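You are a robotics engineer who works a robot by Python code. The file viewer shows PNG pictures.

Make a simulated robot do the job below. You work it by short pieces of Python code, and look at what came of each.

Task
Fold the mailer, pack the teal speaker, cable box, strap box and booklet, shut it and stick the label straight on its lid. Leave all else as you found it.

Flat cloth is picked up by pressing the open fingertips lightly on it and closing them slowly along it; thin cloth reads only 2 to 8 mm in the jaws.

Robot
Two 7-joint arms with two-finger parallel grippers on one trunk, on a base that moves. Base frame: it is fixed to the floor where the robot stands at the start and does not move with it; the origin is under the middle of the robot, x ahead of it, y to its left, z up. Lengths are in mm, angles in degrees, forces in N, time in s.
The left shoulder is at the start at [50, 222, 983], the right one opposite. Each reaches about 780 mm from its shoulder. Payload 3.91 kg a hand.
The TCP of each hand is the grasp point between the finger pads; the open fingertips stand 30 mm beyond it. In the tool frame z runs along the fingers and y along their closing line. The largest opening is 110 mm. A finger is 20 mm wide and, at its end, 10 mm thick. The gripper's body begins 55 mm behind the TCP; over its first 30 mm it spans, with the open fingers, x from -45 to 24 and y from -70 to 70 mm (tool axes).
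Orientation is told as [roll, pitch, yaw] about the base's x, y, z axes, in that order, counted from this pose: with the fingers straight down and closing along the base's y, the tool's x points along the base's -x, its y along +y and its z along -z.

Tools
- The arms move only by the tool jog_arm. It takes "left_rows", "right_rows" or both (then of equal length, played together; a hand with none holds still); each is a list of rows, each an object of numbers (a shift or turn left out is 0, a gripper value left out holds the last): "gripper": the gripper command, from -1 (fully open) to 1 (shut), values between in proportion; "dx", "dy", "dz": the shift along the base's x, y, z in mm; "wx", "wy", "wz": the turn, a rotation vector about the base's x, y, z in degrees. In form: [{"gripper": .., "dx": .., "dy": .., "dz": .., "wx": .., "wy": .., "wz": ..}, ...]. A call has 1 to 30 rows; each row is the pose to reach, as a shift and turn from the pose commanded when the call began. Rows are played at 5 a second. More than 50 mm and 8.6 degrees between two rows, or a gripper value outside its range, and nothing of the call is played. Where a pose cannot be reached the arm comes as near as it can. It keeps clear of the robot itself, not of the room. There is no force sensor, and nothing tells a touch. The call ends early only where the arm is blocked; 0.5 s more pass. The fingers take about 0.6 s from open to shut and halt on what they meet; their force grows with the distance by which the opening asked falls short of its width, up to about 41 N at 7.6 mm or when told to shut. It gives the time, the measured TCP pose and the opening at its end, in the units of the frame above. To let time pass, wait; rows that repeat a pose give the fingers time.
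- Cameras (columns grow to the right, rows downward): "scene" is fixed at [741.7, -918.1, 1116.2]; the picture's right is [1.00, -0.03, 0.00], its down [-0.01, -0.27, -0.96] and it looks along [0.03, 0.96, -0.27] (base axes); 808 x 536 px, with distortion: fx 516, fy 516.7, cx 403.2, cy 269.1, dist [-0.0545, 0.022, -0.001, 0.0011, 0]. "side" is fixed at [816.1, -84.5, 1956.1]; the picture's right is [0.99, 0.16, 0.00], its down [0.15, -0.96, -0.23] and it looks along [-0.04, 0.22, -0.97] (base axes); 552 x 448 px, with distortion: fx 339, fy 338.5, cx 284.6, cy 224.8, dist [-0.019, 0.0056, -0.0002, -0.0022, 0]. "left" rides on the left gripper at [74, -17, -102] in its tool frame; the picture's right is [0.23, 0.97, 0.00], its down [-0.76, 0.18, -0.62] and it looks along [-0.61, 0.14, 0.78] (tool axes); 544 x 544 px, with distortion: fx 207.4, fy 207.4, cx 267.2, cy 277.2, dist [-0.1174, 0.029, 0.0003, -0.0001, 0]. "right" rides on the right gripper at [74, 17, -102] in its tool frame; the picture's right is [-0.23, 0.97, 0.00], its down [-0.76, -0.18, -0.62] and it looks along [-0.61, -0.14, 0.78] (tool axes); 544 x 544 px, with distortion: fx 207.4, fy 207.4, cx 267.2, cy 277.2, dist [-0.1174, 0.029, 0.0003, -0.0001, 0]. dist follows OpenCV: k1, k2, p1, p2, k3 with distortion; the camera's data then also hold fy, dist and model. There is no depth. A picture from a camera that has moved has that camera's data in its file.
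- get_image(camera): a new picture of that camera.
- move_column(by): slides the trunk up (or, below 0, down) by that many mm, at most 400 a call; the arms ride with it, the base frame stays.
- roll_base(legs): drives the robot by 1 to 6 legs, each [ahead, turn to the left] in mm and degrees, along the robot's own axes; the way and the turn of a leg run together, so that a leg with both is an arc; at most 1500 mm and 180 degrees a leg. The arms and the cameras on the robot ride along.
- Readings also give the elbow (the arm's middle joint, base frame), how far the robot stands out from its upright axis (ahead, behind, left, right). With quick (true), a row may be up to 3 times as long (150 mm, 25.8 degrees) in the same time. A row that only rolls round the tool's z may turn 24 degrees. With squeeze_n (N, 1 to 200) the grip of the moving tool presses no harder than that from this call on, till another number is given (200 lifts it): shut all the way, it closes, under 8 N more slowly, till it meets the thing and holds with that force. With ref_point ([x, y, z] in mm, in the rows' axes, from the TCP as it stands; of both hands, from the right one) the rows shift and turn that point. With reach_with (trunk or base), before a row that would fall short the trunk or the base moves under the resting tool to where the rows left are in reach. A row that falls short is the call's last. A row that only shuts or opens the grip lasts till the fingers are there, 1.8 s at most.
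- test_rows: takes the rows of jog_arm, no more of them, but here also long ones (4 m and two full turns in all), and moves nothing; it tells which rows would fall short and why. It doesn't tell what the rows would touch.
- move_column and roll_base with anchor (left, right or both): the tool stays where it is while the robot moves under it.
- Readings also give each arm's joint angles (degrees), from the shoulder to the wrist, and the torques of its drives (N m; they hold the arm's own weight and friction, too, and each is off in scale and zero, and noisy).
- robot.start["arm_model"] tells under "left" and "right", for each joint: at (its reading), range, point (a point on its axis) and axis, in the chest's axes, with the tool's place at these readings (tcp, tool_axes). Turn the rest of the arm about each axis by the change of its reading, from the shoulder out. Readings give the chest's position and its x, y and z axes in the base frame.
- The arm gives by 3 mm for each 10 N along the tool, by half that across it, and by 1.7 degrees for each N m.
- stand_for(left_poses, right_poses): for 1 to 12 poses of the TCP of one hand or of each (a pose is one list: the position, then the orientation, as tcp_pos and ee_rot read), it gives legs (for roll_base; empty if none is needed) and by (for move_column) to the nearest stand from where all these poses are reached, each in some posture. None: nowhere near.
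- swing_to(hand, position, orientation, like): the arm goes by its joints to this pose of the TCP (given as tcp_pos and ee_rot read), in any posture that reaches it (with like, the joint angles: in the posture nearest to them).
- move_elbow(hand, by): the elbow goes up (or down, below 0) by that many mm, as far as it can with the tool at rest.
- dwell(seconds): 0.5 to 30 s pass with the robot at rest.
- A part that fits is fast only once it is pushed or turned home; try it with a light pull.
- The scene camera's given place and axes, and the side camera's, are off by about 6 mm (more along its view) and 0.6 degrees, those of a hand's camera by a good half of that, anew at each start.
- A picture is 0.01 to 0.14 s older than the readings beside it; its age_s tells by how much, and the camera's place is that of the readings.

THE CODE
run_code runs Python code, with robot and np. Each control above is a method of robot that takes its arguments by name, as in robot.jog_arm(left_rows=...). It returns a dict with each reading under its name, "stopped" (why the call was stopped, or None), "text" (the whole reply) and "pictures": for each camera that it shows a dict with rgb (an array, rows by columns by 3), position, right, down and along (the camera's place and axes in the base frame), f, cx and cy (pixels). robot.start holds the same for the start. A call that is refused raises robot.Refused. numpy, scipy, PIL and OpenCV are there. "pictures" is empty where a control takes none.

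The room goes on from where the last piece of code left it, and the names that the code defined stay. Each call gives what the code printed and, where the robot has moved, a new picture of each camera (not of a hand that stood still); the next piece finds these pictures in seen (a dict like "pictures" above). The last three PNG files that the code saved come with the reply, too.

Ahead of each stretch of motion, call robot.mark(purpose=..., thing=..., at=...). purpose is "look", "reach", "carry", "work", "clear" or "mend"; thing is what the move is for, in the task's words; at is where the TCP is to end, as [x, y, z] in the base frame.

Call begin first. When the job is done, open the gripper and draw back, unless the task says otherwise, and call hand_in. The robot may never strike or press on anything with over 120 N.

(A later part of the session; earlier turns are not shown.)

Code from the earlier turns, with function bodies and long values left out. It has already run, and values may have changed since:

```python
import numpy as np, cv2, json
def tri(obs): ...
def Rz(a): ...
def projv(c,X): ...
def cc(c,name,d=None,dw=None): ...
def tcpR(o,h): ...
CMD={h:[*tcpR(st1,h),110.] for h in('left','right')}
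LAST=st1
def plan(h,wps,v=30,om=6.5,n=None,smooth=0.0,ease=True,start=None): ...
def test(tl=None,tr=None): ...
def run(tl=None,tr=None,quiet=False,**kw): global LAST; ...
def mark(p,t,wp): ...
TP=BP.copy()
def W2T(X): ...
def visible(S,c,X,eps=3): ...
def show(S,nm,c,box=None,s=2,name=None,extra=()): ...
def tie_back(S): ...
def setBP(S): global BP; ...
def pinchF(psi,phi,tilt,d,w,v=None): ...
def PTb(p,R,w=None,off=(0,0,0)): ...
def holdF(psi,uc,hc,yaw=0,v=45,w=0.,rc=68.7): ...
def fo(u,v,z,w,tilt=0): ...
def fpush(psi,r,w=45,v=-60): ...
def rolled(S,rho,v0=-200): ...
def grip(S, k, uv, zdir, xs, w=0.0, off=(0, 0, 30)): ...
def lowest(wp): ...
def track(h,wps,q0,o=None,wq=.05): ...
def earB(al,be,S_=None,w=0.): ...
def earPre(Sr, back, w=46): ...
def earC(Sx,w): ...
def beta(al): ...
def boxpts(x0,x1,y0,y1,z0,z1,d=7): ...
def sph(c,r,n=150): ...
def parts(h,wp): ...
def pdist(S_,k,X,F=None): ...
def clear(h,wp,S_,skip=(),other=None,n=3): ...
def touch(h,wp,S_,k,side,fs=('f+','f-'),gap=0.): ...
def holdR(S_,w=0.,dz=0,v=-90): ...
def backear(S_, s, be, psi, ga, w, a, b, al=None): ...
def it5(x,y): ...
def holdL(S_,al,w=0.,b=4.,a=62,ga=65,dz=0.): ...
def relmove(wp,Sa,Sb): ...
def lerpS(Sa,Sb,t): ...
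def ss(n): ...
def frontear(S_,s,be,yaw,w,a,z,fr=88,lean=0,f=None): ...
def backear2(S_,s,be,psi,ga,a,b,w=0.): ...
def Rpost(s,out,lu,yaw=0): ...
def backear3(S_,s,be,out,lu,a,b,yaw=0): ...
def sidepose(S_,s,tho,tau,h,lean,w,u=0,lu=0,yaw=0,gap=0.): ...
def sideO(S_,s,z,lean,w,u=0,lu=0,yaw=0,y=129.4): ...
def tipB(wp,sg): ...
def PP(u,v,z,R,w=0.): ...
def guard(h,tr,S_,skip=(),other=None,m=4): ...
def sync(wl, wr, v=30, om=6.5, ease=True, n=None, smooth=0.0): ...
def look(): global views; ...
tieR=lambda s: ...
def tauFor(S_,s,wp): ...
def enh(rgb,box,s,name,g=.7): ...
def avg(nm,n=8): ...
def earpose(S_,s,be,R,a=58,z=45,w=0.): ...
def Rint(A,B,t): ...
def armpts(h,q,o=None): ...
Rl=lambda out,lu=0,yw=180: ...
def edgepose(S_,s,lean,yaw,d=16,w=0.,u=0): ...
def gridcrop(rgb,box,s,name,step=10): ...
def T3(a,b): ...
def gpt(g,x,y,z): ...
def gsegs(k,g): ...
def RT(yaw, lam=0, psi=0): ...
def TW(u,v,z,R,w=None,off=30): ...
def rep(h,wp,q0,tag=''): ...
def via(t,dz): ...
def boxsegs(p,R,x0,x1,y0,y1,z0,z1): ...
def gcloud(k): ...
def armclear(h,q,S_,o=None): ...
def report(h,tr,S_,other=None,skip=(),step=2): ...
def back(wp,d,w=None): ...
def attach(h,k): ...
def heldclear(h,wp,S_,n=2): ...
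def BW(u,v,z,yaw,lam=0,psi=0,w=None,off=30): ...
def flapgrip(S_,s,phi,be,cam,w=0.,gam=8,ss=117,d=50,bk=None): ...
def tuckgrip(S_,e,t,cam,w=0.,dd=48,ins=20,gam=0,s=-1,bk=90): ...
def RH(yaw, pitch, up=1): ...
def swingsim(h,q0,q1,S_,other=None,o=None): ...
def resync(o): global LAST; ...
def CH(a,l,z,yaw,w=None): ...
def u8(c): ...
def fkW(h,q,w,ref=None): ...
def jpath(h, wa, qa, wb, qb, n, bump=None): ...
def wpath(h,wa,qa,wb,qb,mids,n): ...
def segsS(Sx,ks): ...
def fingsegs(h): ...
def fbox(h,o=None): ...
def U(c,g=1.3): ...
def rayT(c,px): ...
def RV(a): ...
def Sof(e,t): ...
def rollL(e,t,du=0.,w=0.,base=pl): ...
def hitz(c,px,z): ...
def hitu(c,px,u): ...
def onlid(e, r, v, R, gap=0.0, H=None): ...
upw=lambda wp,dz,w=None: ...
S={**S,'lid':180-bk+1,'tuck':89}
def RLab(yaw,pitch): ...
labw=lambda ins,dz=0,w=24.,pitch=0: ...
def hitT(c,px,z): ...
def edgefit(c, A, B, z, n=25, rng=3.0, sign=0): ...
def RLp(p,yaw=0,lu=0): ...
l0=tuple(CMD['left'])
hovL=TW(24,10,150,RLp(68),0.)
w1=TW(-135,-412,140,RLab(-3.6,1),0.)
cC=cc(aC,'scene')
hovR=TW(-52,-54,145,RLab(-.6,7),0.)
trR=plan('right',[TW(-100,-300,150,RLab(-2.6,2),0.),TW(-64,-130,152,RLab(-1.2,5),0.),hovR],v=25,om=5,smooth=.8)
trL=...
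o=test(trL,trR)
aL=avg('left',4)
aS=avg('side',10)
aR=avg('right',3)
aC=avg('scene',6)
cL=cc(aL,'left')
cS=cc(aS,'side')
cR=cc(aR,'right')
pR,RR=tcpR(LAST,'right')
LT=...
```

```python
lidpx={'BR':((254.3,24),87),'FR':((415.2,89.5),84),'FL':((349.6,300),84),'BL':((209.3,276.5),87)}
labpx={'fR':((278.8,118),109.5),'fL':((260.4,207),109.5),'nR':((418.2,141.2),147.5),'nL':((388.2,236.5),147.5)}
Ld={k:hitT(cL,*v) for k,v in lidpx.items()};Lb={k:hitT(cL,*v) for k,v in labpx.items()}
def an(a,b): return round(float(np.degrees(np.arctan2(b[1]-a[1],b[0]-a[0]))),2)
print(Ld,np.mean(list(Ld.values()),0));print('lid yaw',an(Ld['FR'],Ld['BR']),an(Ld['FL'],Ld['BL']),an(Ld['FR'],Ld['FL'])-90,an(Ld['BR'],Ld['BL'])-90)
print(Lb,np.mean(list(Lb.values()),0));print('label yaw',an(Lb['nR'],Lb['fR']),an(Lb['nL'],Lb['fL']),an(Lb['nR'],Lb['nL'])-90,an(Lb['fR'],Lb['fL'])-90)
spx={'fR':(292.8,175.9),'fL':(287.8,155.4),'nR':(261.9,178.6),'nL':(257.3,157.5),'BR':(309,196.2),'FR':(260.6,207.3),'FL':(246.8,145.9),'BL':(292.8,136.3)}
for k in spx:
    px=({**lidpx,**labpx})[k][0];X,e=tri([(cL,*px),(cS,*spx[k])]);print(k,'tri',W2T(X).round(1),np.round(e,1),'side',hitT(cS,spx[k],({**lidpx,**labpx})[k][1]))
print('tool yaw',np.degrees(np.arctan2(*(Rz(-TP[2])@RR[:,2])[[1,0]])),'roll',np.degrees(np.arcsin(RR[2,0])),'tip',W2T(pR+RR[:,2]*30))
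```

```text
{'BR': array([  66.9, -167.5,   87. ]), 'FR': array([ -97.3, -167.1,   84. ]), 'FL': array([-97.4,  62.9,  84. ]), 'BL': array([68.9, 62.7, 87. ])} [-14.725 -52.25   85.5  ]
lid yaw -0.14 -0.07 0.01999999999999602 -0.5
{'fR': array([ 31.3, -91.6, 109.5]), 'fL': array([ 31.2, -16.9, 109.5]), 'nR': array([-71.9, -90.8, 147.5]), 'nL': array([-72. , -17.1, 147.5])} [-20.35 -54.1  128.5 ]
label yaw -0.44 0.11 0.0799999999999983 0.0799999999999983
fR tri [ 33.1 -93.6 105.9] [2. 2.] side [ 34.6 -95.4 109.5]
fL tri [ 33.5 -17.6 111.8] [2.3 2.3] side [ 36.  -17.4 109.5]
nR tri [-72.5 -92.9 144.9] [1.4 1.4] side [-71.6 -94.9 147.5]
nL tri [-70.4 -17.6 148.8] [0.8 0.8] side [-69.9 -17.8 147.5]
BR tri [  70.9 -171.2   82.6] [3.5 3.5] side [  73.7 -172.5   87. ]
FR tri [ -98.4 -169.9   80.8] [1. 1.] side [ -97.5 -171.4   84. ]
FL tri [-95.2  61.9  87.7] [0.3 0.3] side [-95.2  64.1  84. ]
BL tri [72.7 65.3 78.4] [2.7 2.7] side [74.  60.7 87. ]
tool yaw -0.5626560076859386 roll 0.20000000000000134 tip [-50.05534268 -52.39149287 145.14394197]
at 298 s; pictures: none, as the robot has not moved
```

```python
UF=45.3;VC=-51.6;YW=-.8
def lay(h,pitch,w=0.): return TW(UF-np.sqrt(94.**2-(h)**2)-.8,VC,86.3+h,RLab(YW,pitch),w)
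trR=[TW(-49,-53.2,142,RLab(-.65,7),0.),TW(-45,-52.2,135,RLab(-.75,7),0.),TW(-42.6,VC,127.5,RLab(YW,7),0.),lay(35,7),lay(29,8.5),lay(23,11),lay(18,13.3),lay(14.5,14.6),lay(13.3,15)]
RP=RLp(84);hov2=TW(27,-55,106,RP,0.)
trL=plan('left',[TW(26,-35,135,Rint(hovL[1],RP,.75),0.),hov2],n=len(trR),smooth=.5)
for a,b in zip(trL,trR): print(W2T(b[0]+b[1][:,2]*30).round(1),clear('right',b,S,(),a,3),'|',clear('left',a,S,(),None,1))
o=test(trL,trR)
if 'every row' in o['text']:
    mark('carry','label',trR[-1]);run(trL,trR)
    aL=avg('left',3);aS=avg('side',8);aR=avg('right',3)
    enh(aL['rgb'],(130,0,500,330),3,'a.png',1);enh(aR['rgb'],(200,100,380,320),5,'b.png');gridcrop(aS['rgb']*.8,(235,130,320,220),11,'c.png',5)
```

```text
[-49.  -53.2 142. ] body/front:35 body/tuck:43 body/lid:43 | f-/lid:61
[-45.  -52.2 135. ] body/front:30 f+/front:37 body/tuck:38 | f-/lid:59
[-42.6 -51.6 127.5] body/front:27 f+/front:30 f+/lid:31 | f-/lid:55
[-42.7 -51.6 121.3] f+/front:24 f+/lid:25 f+/tuck:25 | f-/lid:52
[-44.9 -51.6 115.3] f+/front:19 f+/lid:21 f+/tuck:21 | f-/lid:47
[-46.6 -51.6 109.3] f+/front:15 f+/lid:16 f+/tuck:17 | f-/lid:40
[-47.8 -51.6 104.3] f+/lid:12 f+/front:12 f+/tuck:15 | f-/lid:30
[-48.4 -51.6 100.8] f+/lid:8 f+/front:9 f+/tuck:13 | f-/lid:23
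[-48.6 -51.6  99.6] f+/lid:7 f+/front:9 f+/tuck:12 | f-/lid:20
TEST every row is in reach
L B [ 40.1  -0.2 135.7] err [ 0.4 -0.7 -0.1] [ 0.1  0.2 -0.1] w 0.0 q [  71    8  -76   67 -108   87  -34] T [15.74, -0.45, 5.99, 2.1, 0.37, -0.08, -0.13]
R B [-63.3   3.4 107. ] err [ 1.5  1.3 -0.4] [-0.  -0.4 -0. ] w 0.1 q [ 39  15 -97 106 -38 -96   5] T [5.82, -2.65, 2.95, 5.03, -0.83, -0.07, -0.08]
["left joints allow a turn about the tool's z of: [140.0, -230.0]", "right joints allow a turn about the tool's z of: [180.0, -230.0]"]
at 300 s; pictures: scene, right, left, side, a.png, b.png, c.png
```

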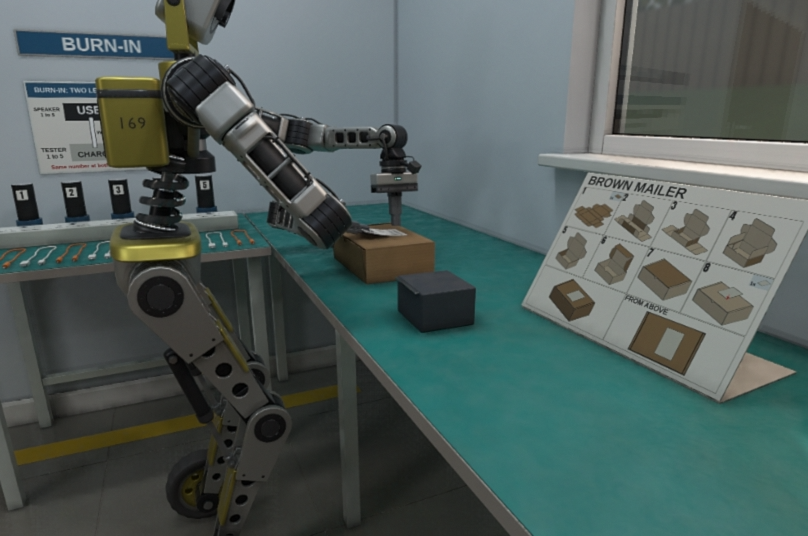

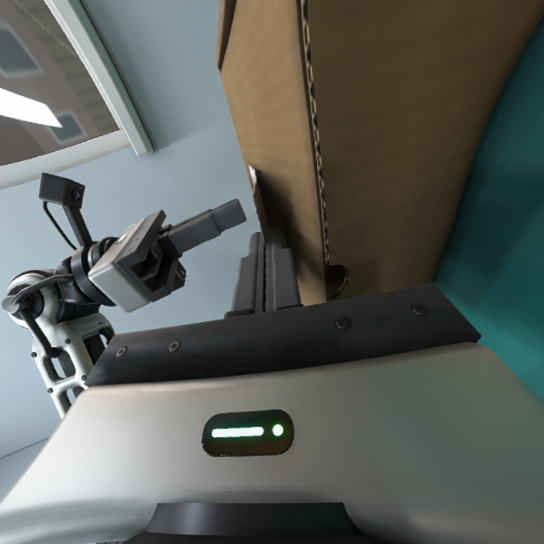

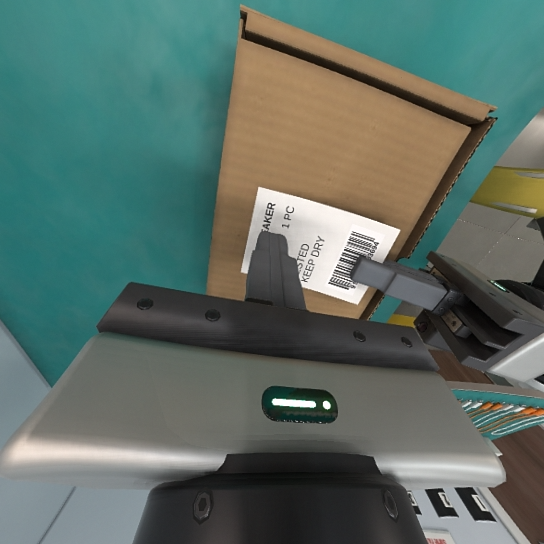

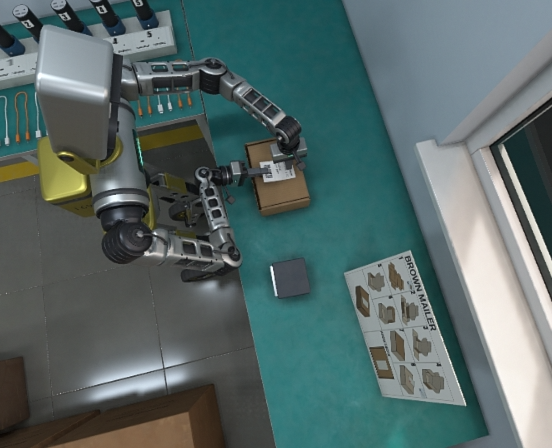

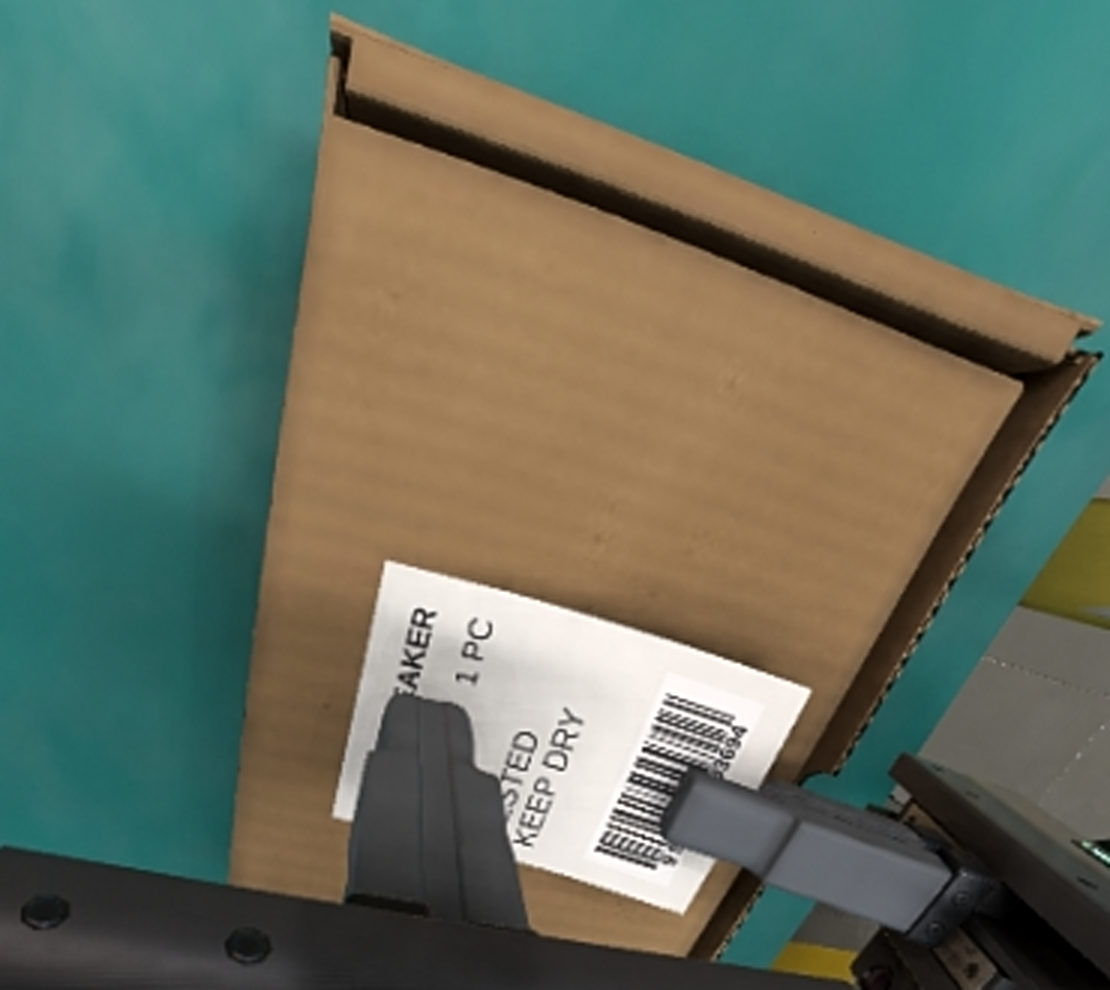

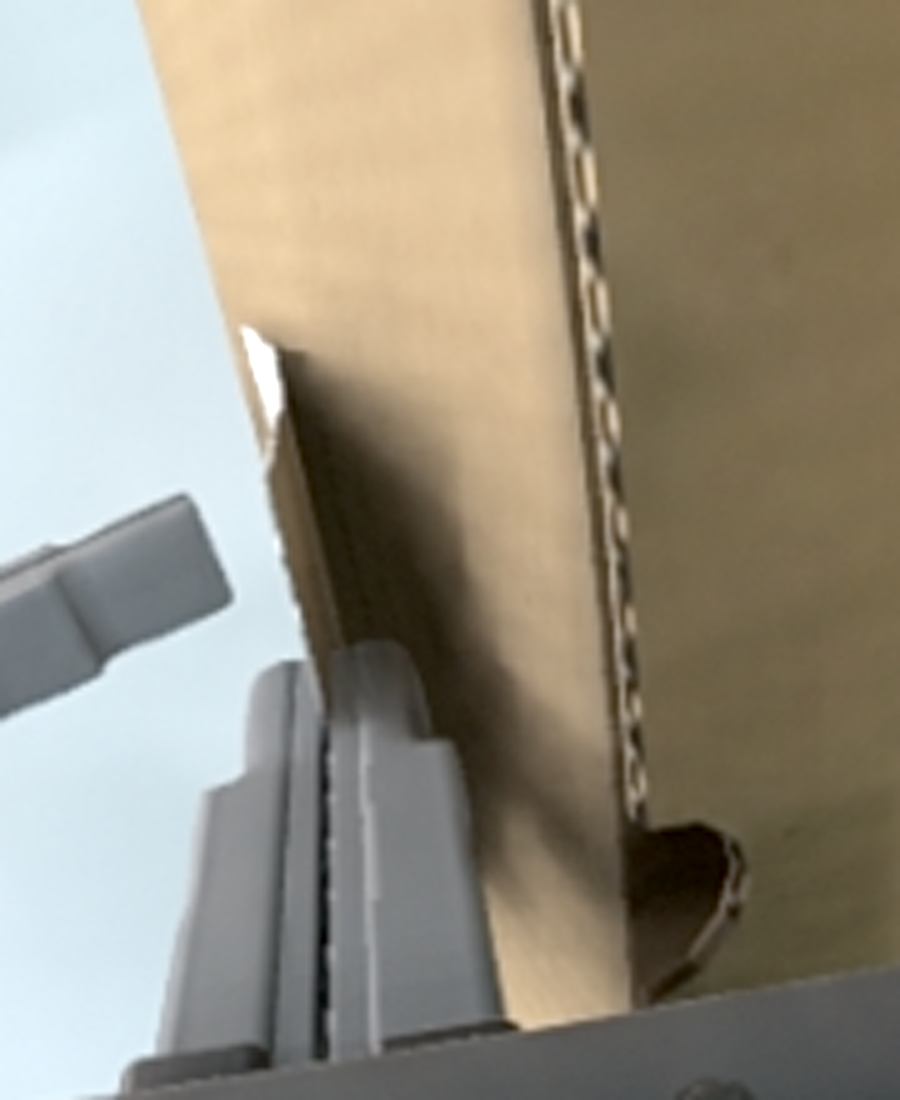

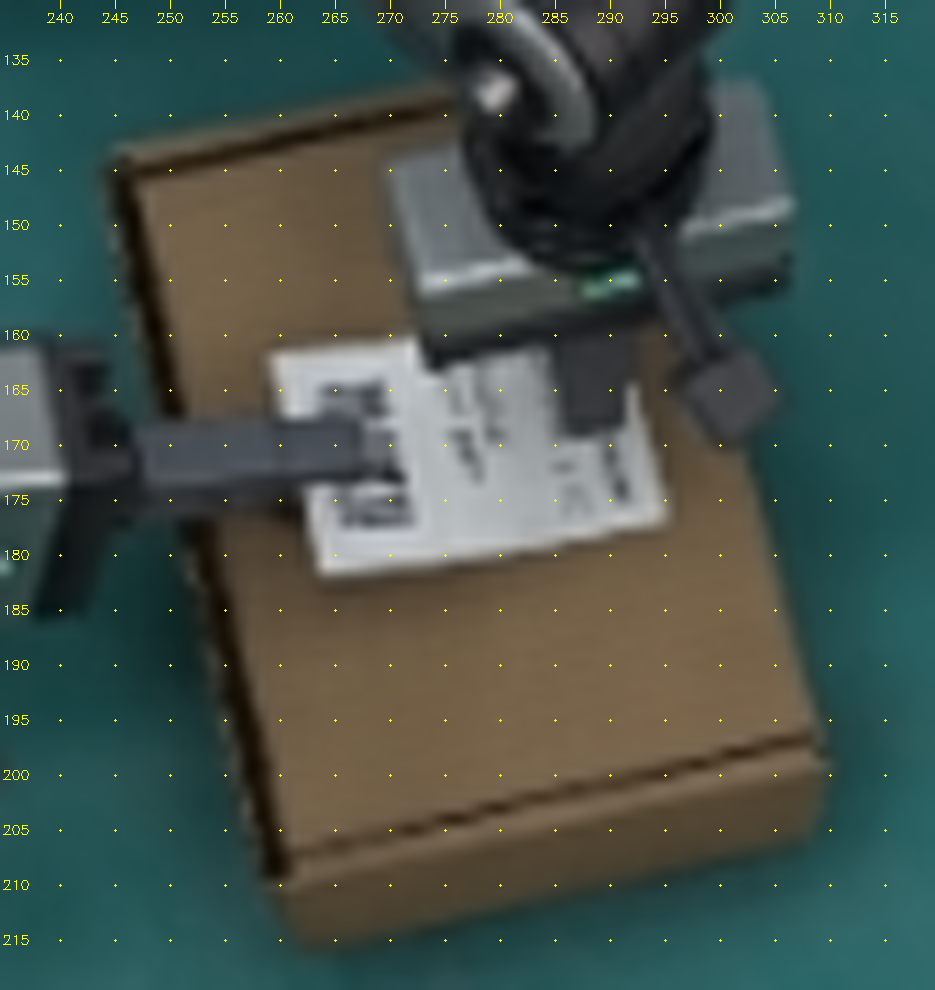

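```python
cL=cc(aL,'left');cS=cc(aS,'side')
P={k:hitT(cL,px,z) for k,(px,z) in {'fR':((258.4,186.4),86.5),'fL':((240.6,271.7),86.5),'nR':((400.2,228.9),104.5),'nL':((357.5,304.2),104.5),'BR':((241.2,38),87),'FR':((471,127),83.5),'Bk':((206.6,290),87),'Fr':((359.5,316),83.5)}.items()}
print(P);ya=[an(P['fR'],P['fL'])-90,an(P['nR'],P['nL'])-90,an(P['nR'],P['fR']),an(P['nL'],P['fL'])];yl=[an(P['FR'],P['BR']),an(P['BR'],P['Bk'])-90,an(P['FR'],P['Fr'])-90];print(ya,yl)
print('side',hitT(cS,(295.3,177),86.5),hitT(cS,(263.6,181.9),104.5),hitT(cS,(258.9,161.6),104.5))
if abs(np.mean(ya)-np.mean(yl))<1.2:
    tr=[TW(27,-55,z,RP,0.) for z in(100,93,88.5,86,84.3,84.3)]
    mark('work','label',tr[-1]);run(tr,None)
    aR=avg('right',3);enh(aR['rgb'],(200,100,380,320),5,'b.png')
```

```text
{'fR': array([ 39.2, -91. ,  86.5]), 'fL': array([ 39.9, -16.8,  86.5]), 'nR': array([-70.1, -90.4, 104.5]), 'nL': array([-70. , -15.8, 104.5]), 'BR': array([  65.6, -168.3,   87. ]), 'FR': array([ -98.1, -167.8,   83.5]), 'Bk': array([68.3,  9.6, 87. ]), 'Fr': array([-97.4,  14.3,  83.5])}
[-0.5400000000000063, -0.0799999999999983, -0.31, -0.52] [-0.18, -0.8700000000000045, -0.21999999999999886]
side [ 44.9 -92.8  86.5] [-67.6 -91.3 104.5] [-66.8 -14.4 104.5]
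L B [ 40.6   0.2 116.7] err [ 0.9 -0.2  2.6] [ 0.   0.1 -0. ] w 0.0 q [  69    8  -78   66 -109   85  -35] T [14.32, -1.13, 4.76, 1.51, 0.15, -0.17, -0.1]
R B [-63.1   3.3 107.2] err [ 1.7  1.2 -0.2] [-0.  -0.5 -0. ] w 0.1 q [ 39  15 -97 106 -38 -96   5] T [5.51, -3.51, 2.79, 5.26, -0.84, -0.14, -0.06]
["left joints allow a turn about the tool's z of: [130.0, -230.0]"]
at 301 s; pictures: scene, left, side, b.png
```

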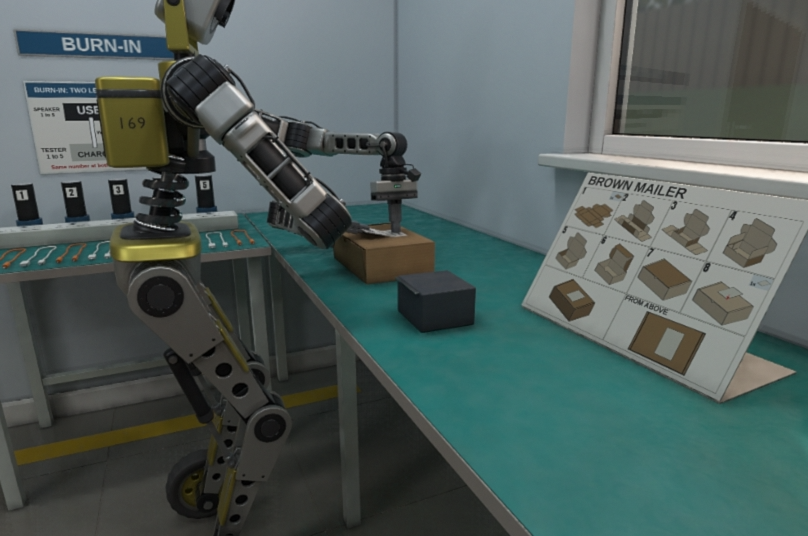

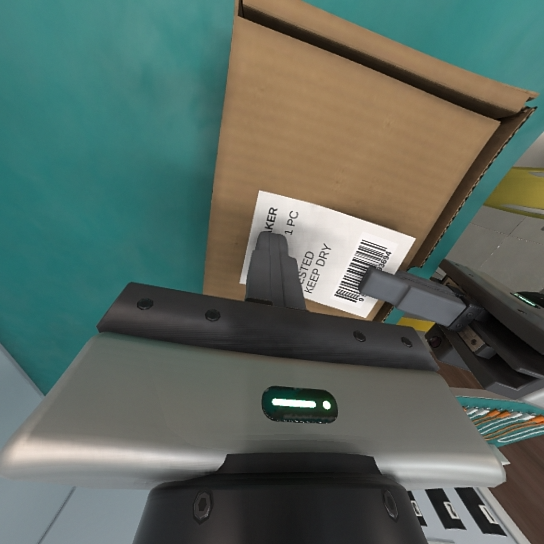

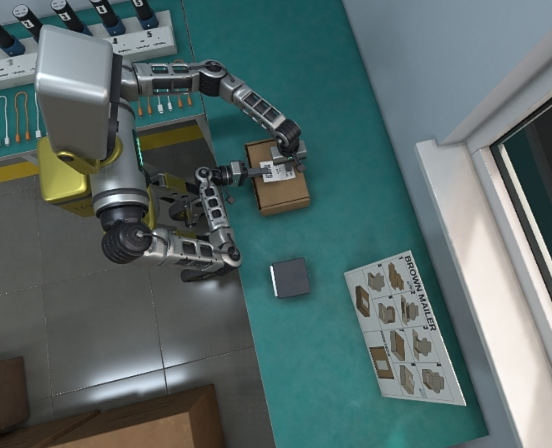

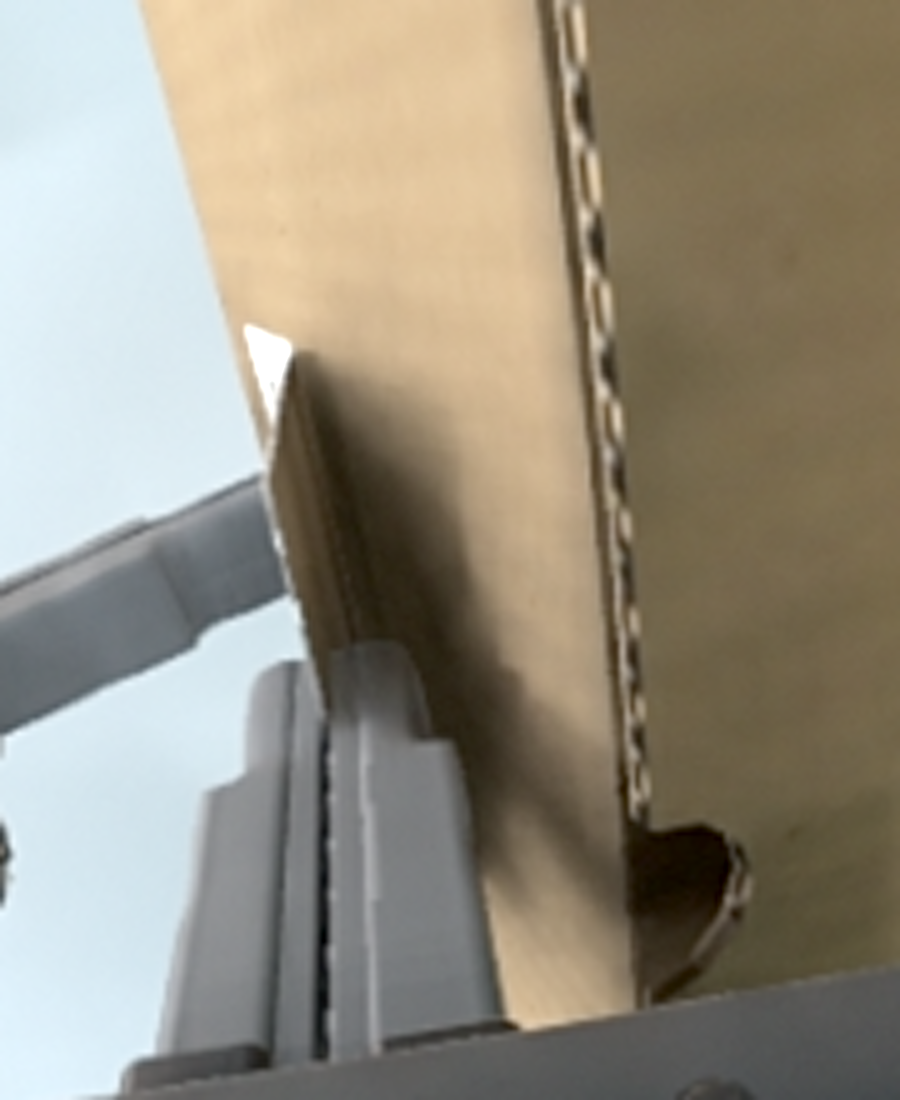

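```python
r0=tuple(CMD['right']);r1=upw(r0,1.2,6.)
trR=[r1,r1,back(r1,5),back(r1,14),back(r1,25)]
rest=TW(-120,-175,142,RLab(-.8,12),60.)
trR+=plan('right',[back(r1,45,10.),TW(-108,-100,130,RLab(-.8,14),30.),rest],start=trR[-1],v=22,smooth=.6,ease=False)
trL=[TW(27,-55,82.8,RP,0.)]*len(trR)
print([clear('right',w,S,(),trL[0],1) for w in trR]);o=test(trL,trR)
if 'every row' in o['text']:
    mark('clear','label',rest);run(trL,trR)
    aR=avg('right',3);aL=avg('left',3);enh(aR['rgb'],(190,130,400,340),5,'b.png');enh(aL['rgb'],(130,0,544,330),3,'a.png',1)
```

```text
['f+/lid:5', 'f+/lid:5', 'f+/lid:7', 'f+/lid:9', 'f+/front:11', 'f+/front:16', 'f+/front:16', 'f+/front:20', 'f+/front:23', 'f+/front:25', 'f+/front:27', 'f+/front:30']
TEST every row is in reach
L B [4.060e+01 1.000e-01 1.166e+02] err [ 0.9 -0.3  4. ] [ 0.1  0.1 -0. ] w 0.0 q [  69    8  -78   66 -109   85  -35] T [12.67, -0.82, 4.18, 1.15, 0.11, -0.4, -0.13]
R B [-135.4 -120.6  147.6] err [ 2.4  0.  -0.6] [ 0.3 -0.2  0.1] w 59.9 q [ 29  42 -97 133 -54 -96   2] T [3.9, 3.57, 2.27, 6.02, -0.76, 0.0, -0.1]
["left joints allow a turn about the tool's z of: [130.0, -230.0]", "right joints allow a turn about the tool's z of: [170.0, -190.0]"]
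at 305 s; pictures: scene, right, side, b.png, a.png
```

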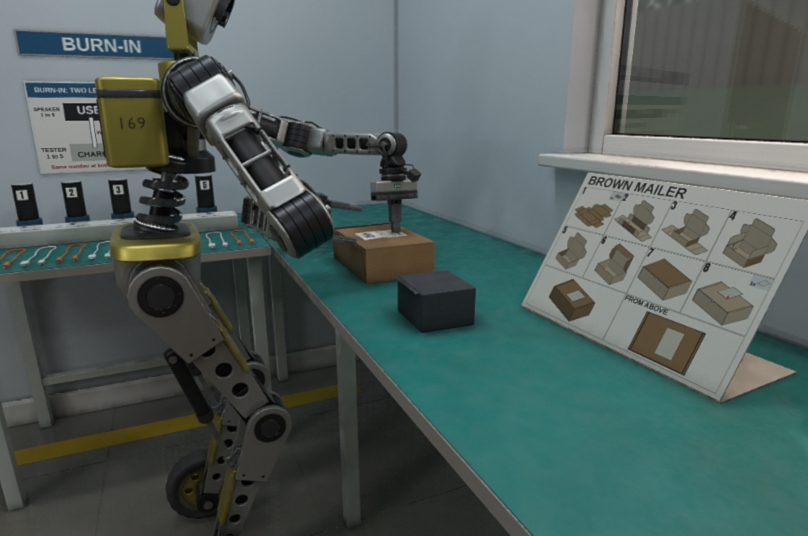

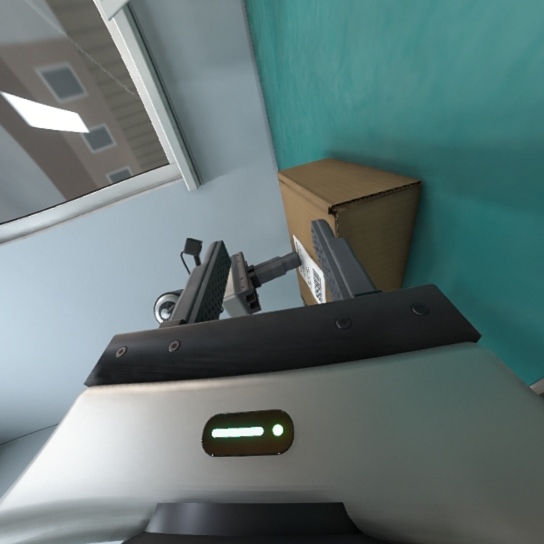

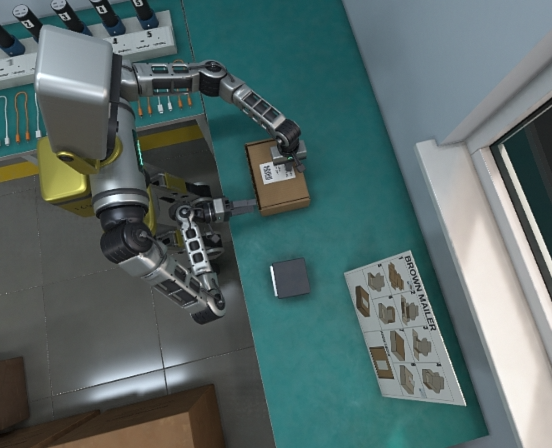

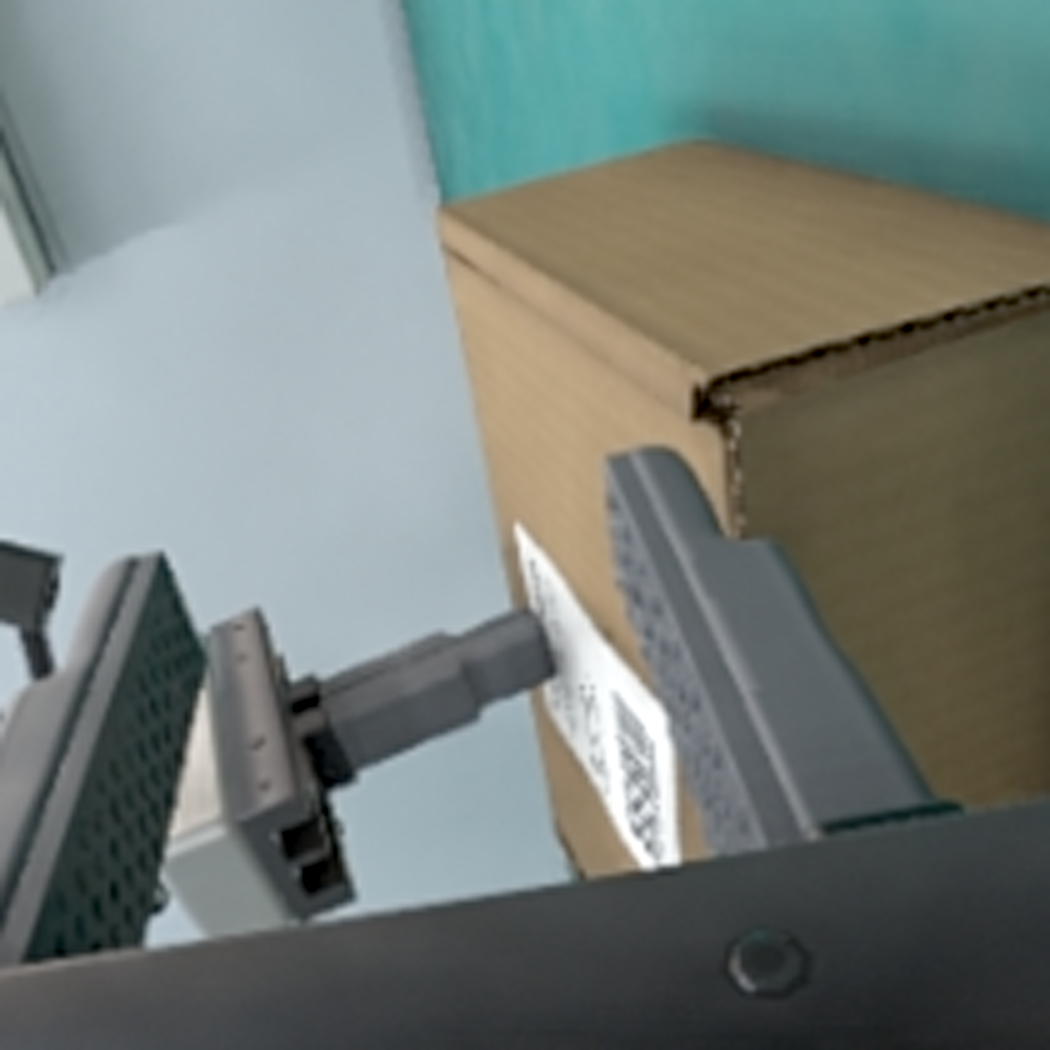

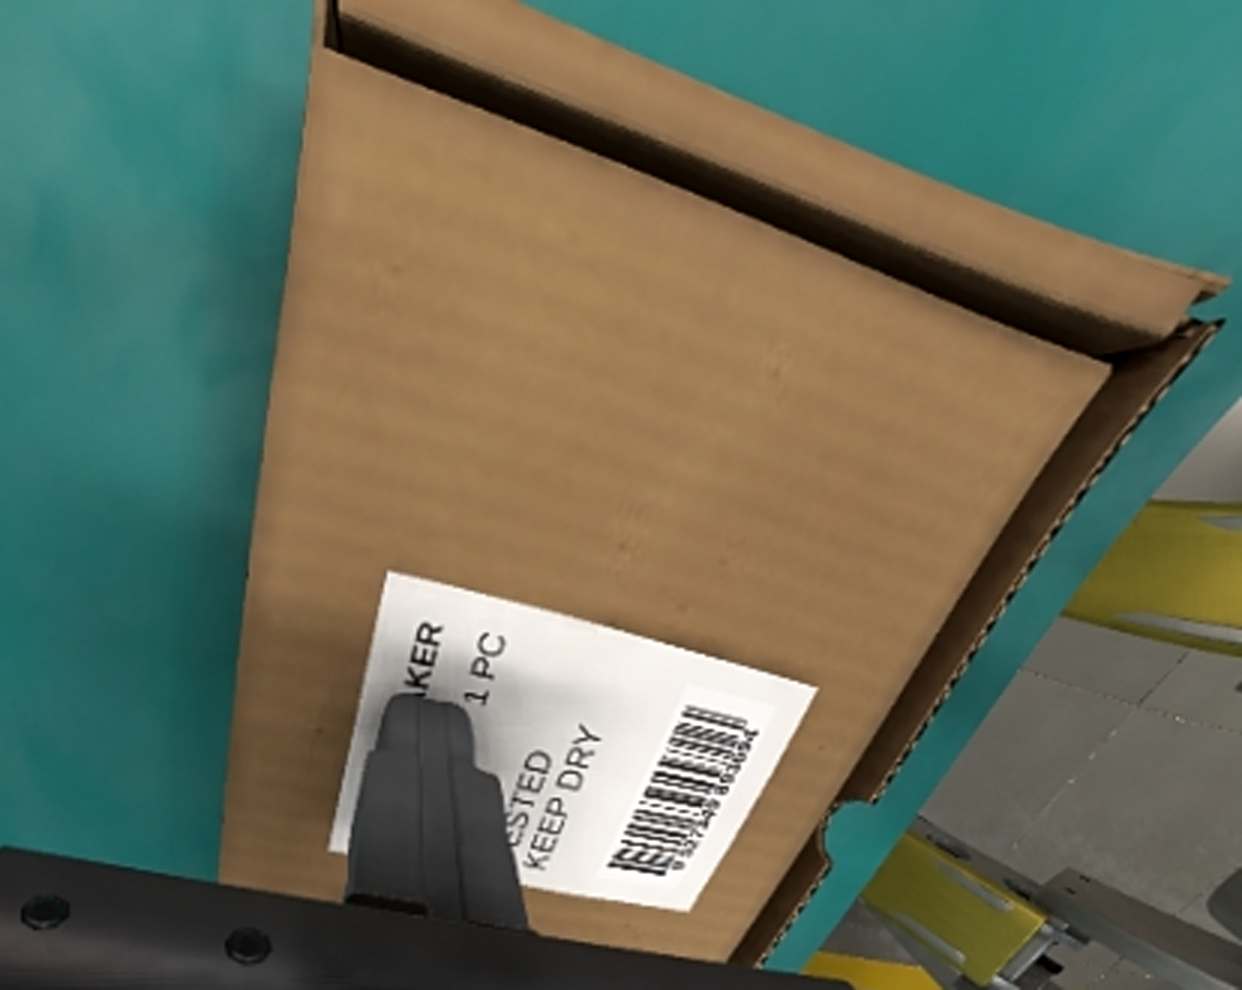

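```python
pp=lambda u,z:TW(u,-55,z,RP,0.)
tr=[pp(27,88),pp(21,94),pp(2,96),pp(-10,92),pp(-11,86),pp(-11,81.5),pp(-11,81.5)]
mark('work','label',tr[-1]);run(tr,None)
tr=[pp(-11,87),pp(-17,93),pp(-37,95),pp(-49,91),pp(-50,84.5),pp(-50,79.5),pp(-50,79.5)]
mark('work','label',tr[-1]);run(tr,None)
aR=avg('right',3);aL=avg('left',3);enh(aR['rgb'],(190,130,400,340),5,'b.png');enh(aL['rgb'],(40,0,454,330),3,'a.png',1)
```

```text
L B [  0.8  -1.6 115.2] err [-0.9 -2.4  3.9] [-0.1 -0.2 -0.1] w 0.0 q [  67   12  -79   78 -110   86  -27] T [12.52, 0.1, 4.12, 1.25, 0.14, -0.01, -0.08]
R B [-135.1 -120.8  148.1] err [ 2.6 -0.2 -0.1] [ 0.2 -0.2  0.1] w 59.9 q [ 29  42 -97 134 -54 -96   2] T [3.11, 2.2, 2.0, 5.44, -0.87, 0.02, -0.03]
["left joints allow a turn about the tool's z of: [140.0, -220.0]"]
L B [-36.5  -0.2 113.8] err [ 0.7 -1.4  4.5] [ 0.1 -0.1 -0. ] w 0.0 q [  65   15  -80   89 -112   87  -20] T [10.52, -0.29, 3.64, 0.74, 0.23, -0.49, -0.18]
R B [-136.5 -120.5  147.7] err [ 1.2  0.1 -0.5] [ 0.2 -0.2  0.1] w 59.9 q [ 29  42 -97 133 -54 -96   2] T [3.1, 2.63, 2.04, 5.37, -0.87, 0.03, -0.04]
["left joints allow a turn about the tool's z of: [150.0, -220.0]"]
at 308 s; pictures: scene, left, side, b.png, a.png
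```

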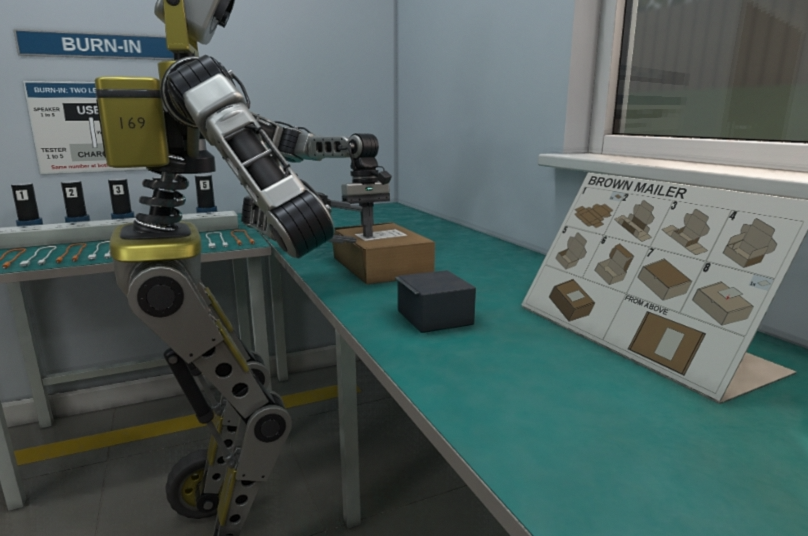

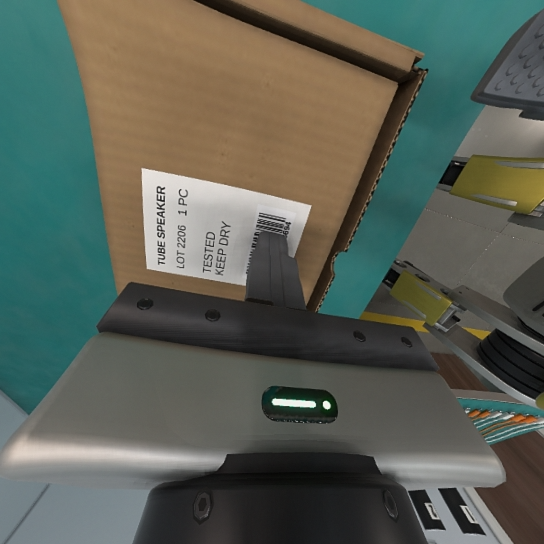

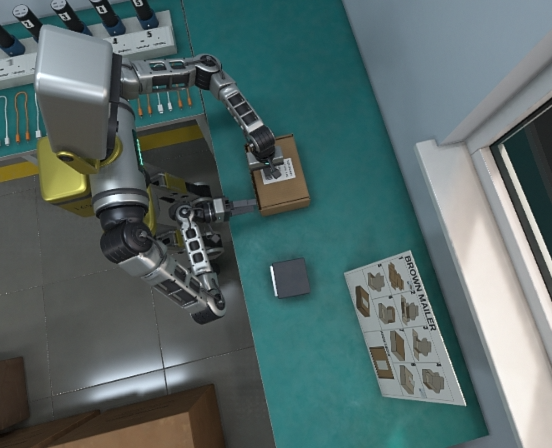

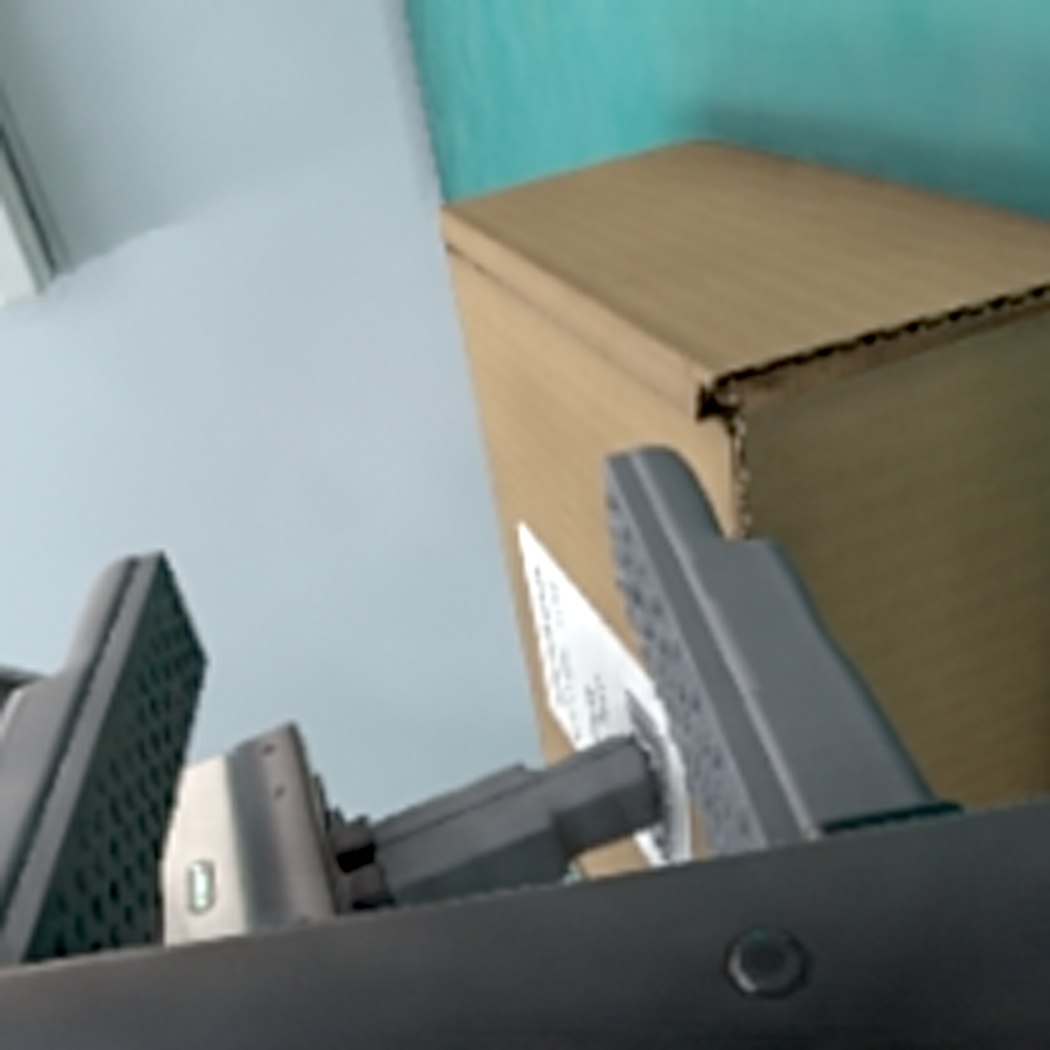

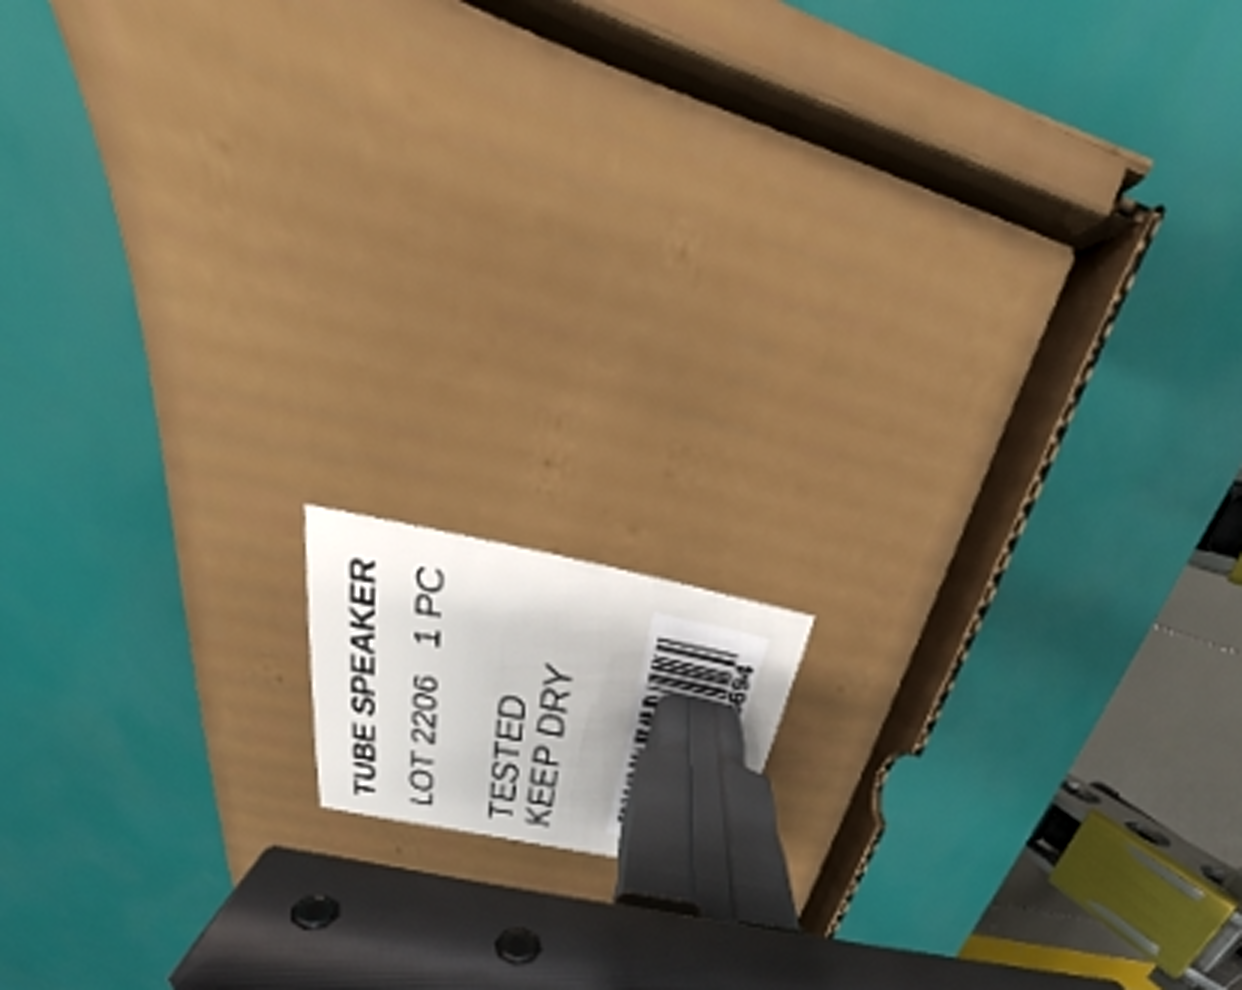

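```python
restL=TW(-30,50,205,RLp(66),100.);restR=TW(-112,-285,155,RLab(-.8,6),100.)
trL=[pp(-50,87),pp(-50,99)];trL+=plan('left',[TW(-48,-42,135,RLp(81),30.),restL],start=trL[-1],v=28,smooth=.6)
trR=plan('right',[restR],n=len(trL))
print([clear('left',a,S,(),b,1) for a,b in zip(trL,trR)]);guard('right',trR,S,m=15);o=test(trL,trR)
if 'every row' in o['text']:
    mark('clear','mailer',restL);run(trL,trR)
    aL=avg('left',4);aS=avg('side',10);aR=avg('right',4);aC=avg('scene',8)
    gridcrop(aL['rgb']*.85,(130,0,440,290),4,'a.png');gridcrop(aS['rgb']*.8,(235,125,320,220),11,'b.png',5);enh(aC['rgb'],(320,195,490,340),7,'c.png')
```

```text
['f-/lid:3', 'f-/lid:15', 'f-/lid:21', 'f-/lid:38', 'f-/lid:57', 'f-/lid:72', 'f-/lid:87', 'f-/lid:102', 'f+/iL:113', 'f+/iL:116']
TEST every row is in reach
L B [-15.6 116.4 232.2] err [ 0.6  1.4 -0.2] [ 0.2  0.3 -0.1] w 99.6 q [ 67  40 -62 101 -91  87 -35] T [13.88, 0.67, 6.58, 1.29, 0.53, -0.22, -0.07]
R B [-128.  -230.9  158.7] err [ 3.3 -0.3  0.6] [-0.  -0.1 -0.1] w 100.1 q [ 30  67 -98 136 -62 -84  21] T [2.94, 7.02, 2.15, 4.93, -0.75, -0.41, -0.11]
["left joints allow a turn about the tool's z of: [130.0, -200.0]", "right joints allow a turn about the tool's z of: [150.0, -200.0]"]
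at 310 s; pictures: scene, right, left, side, a.png, b.png, c.png
```

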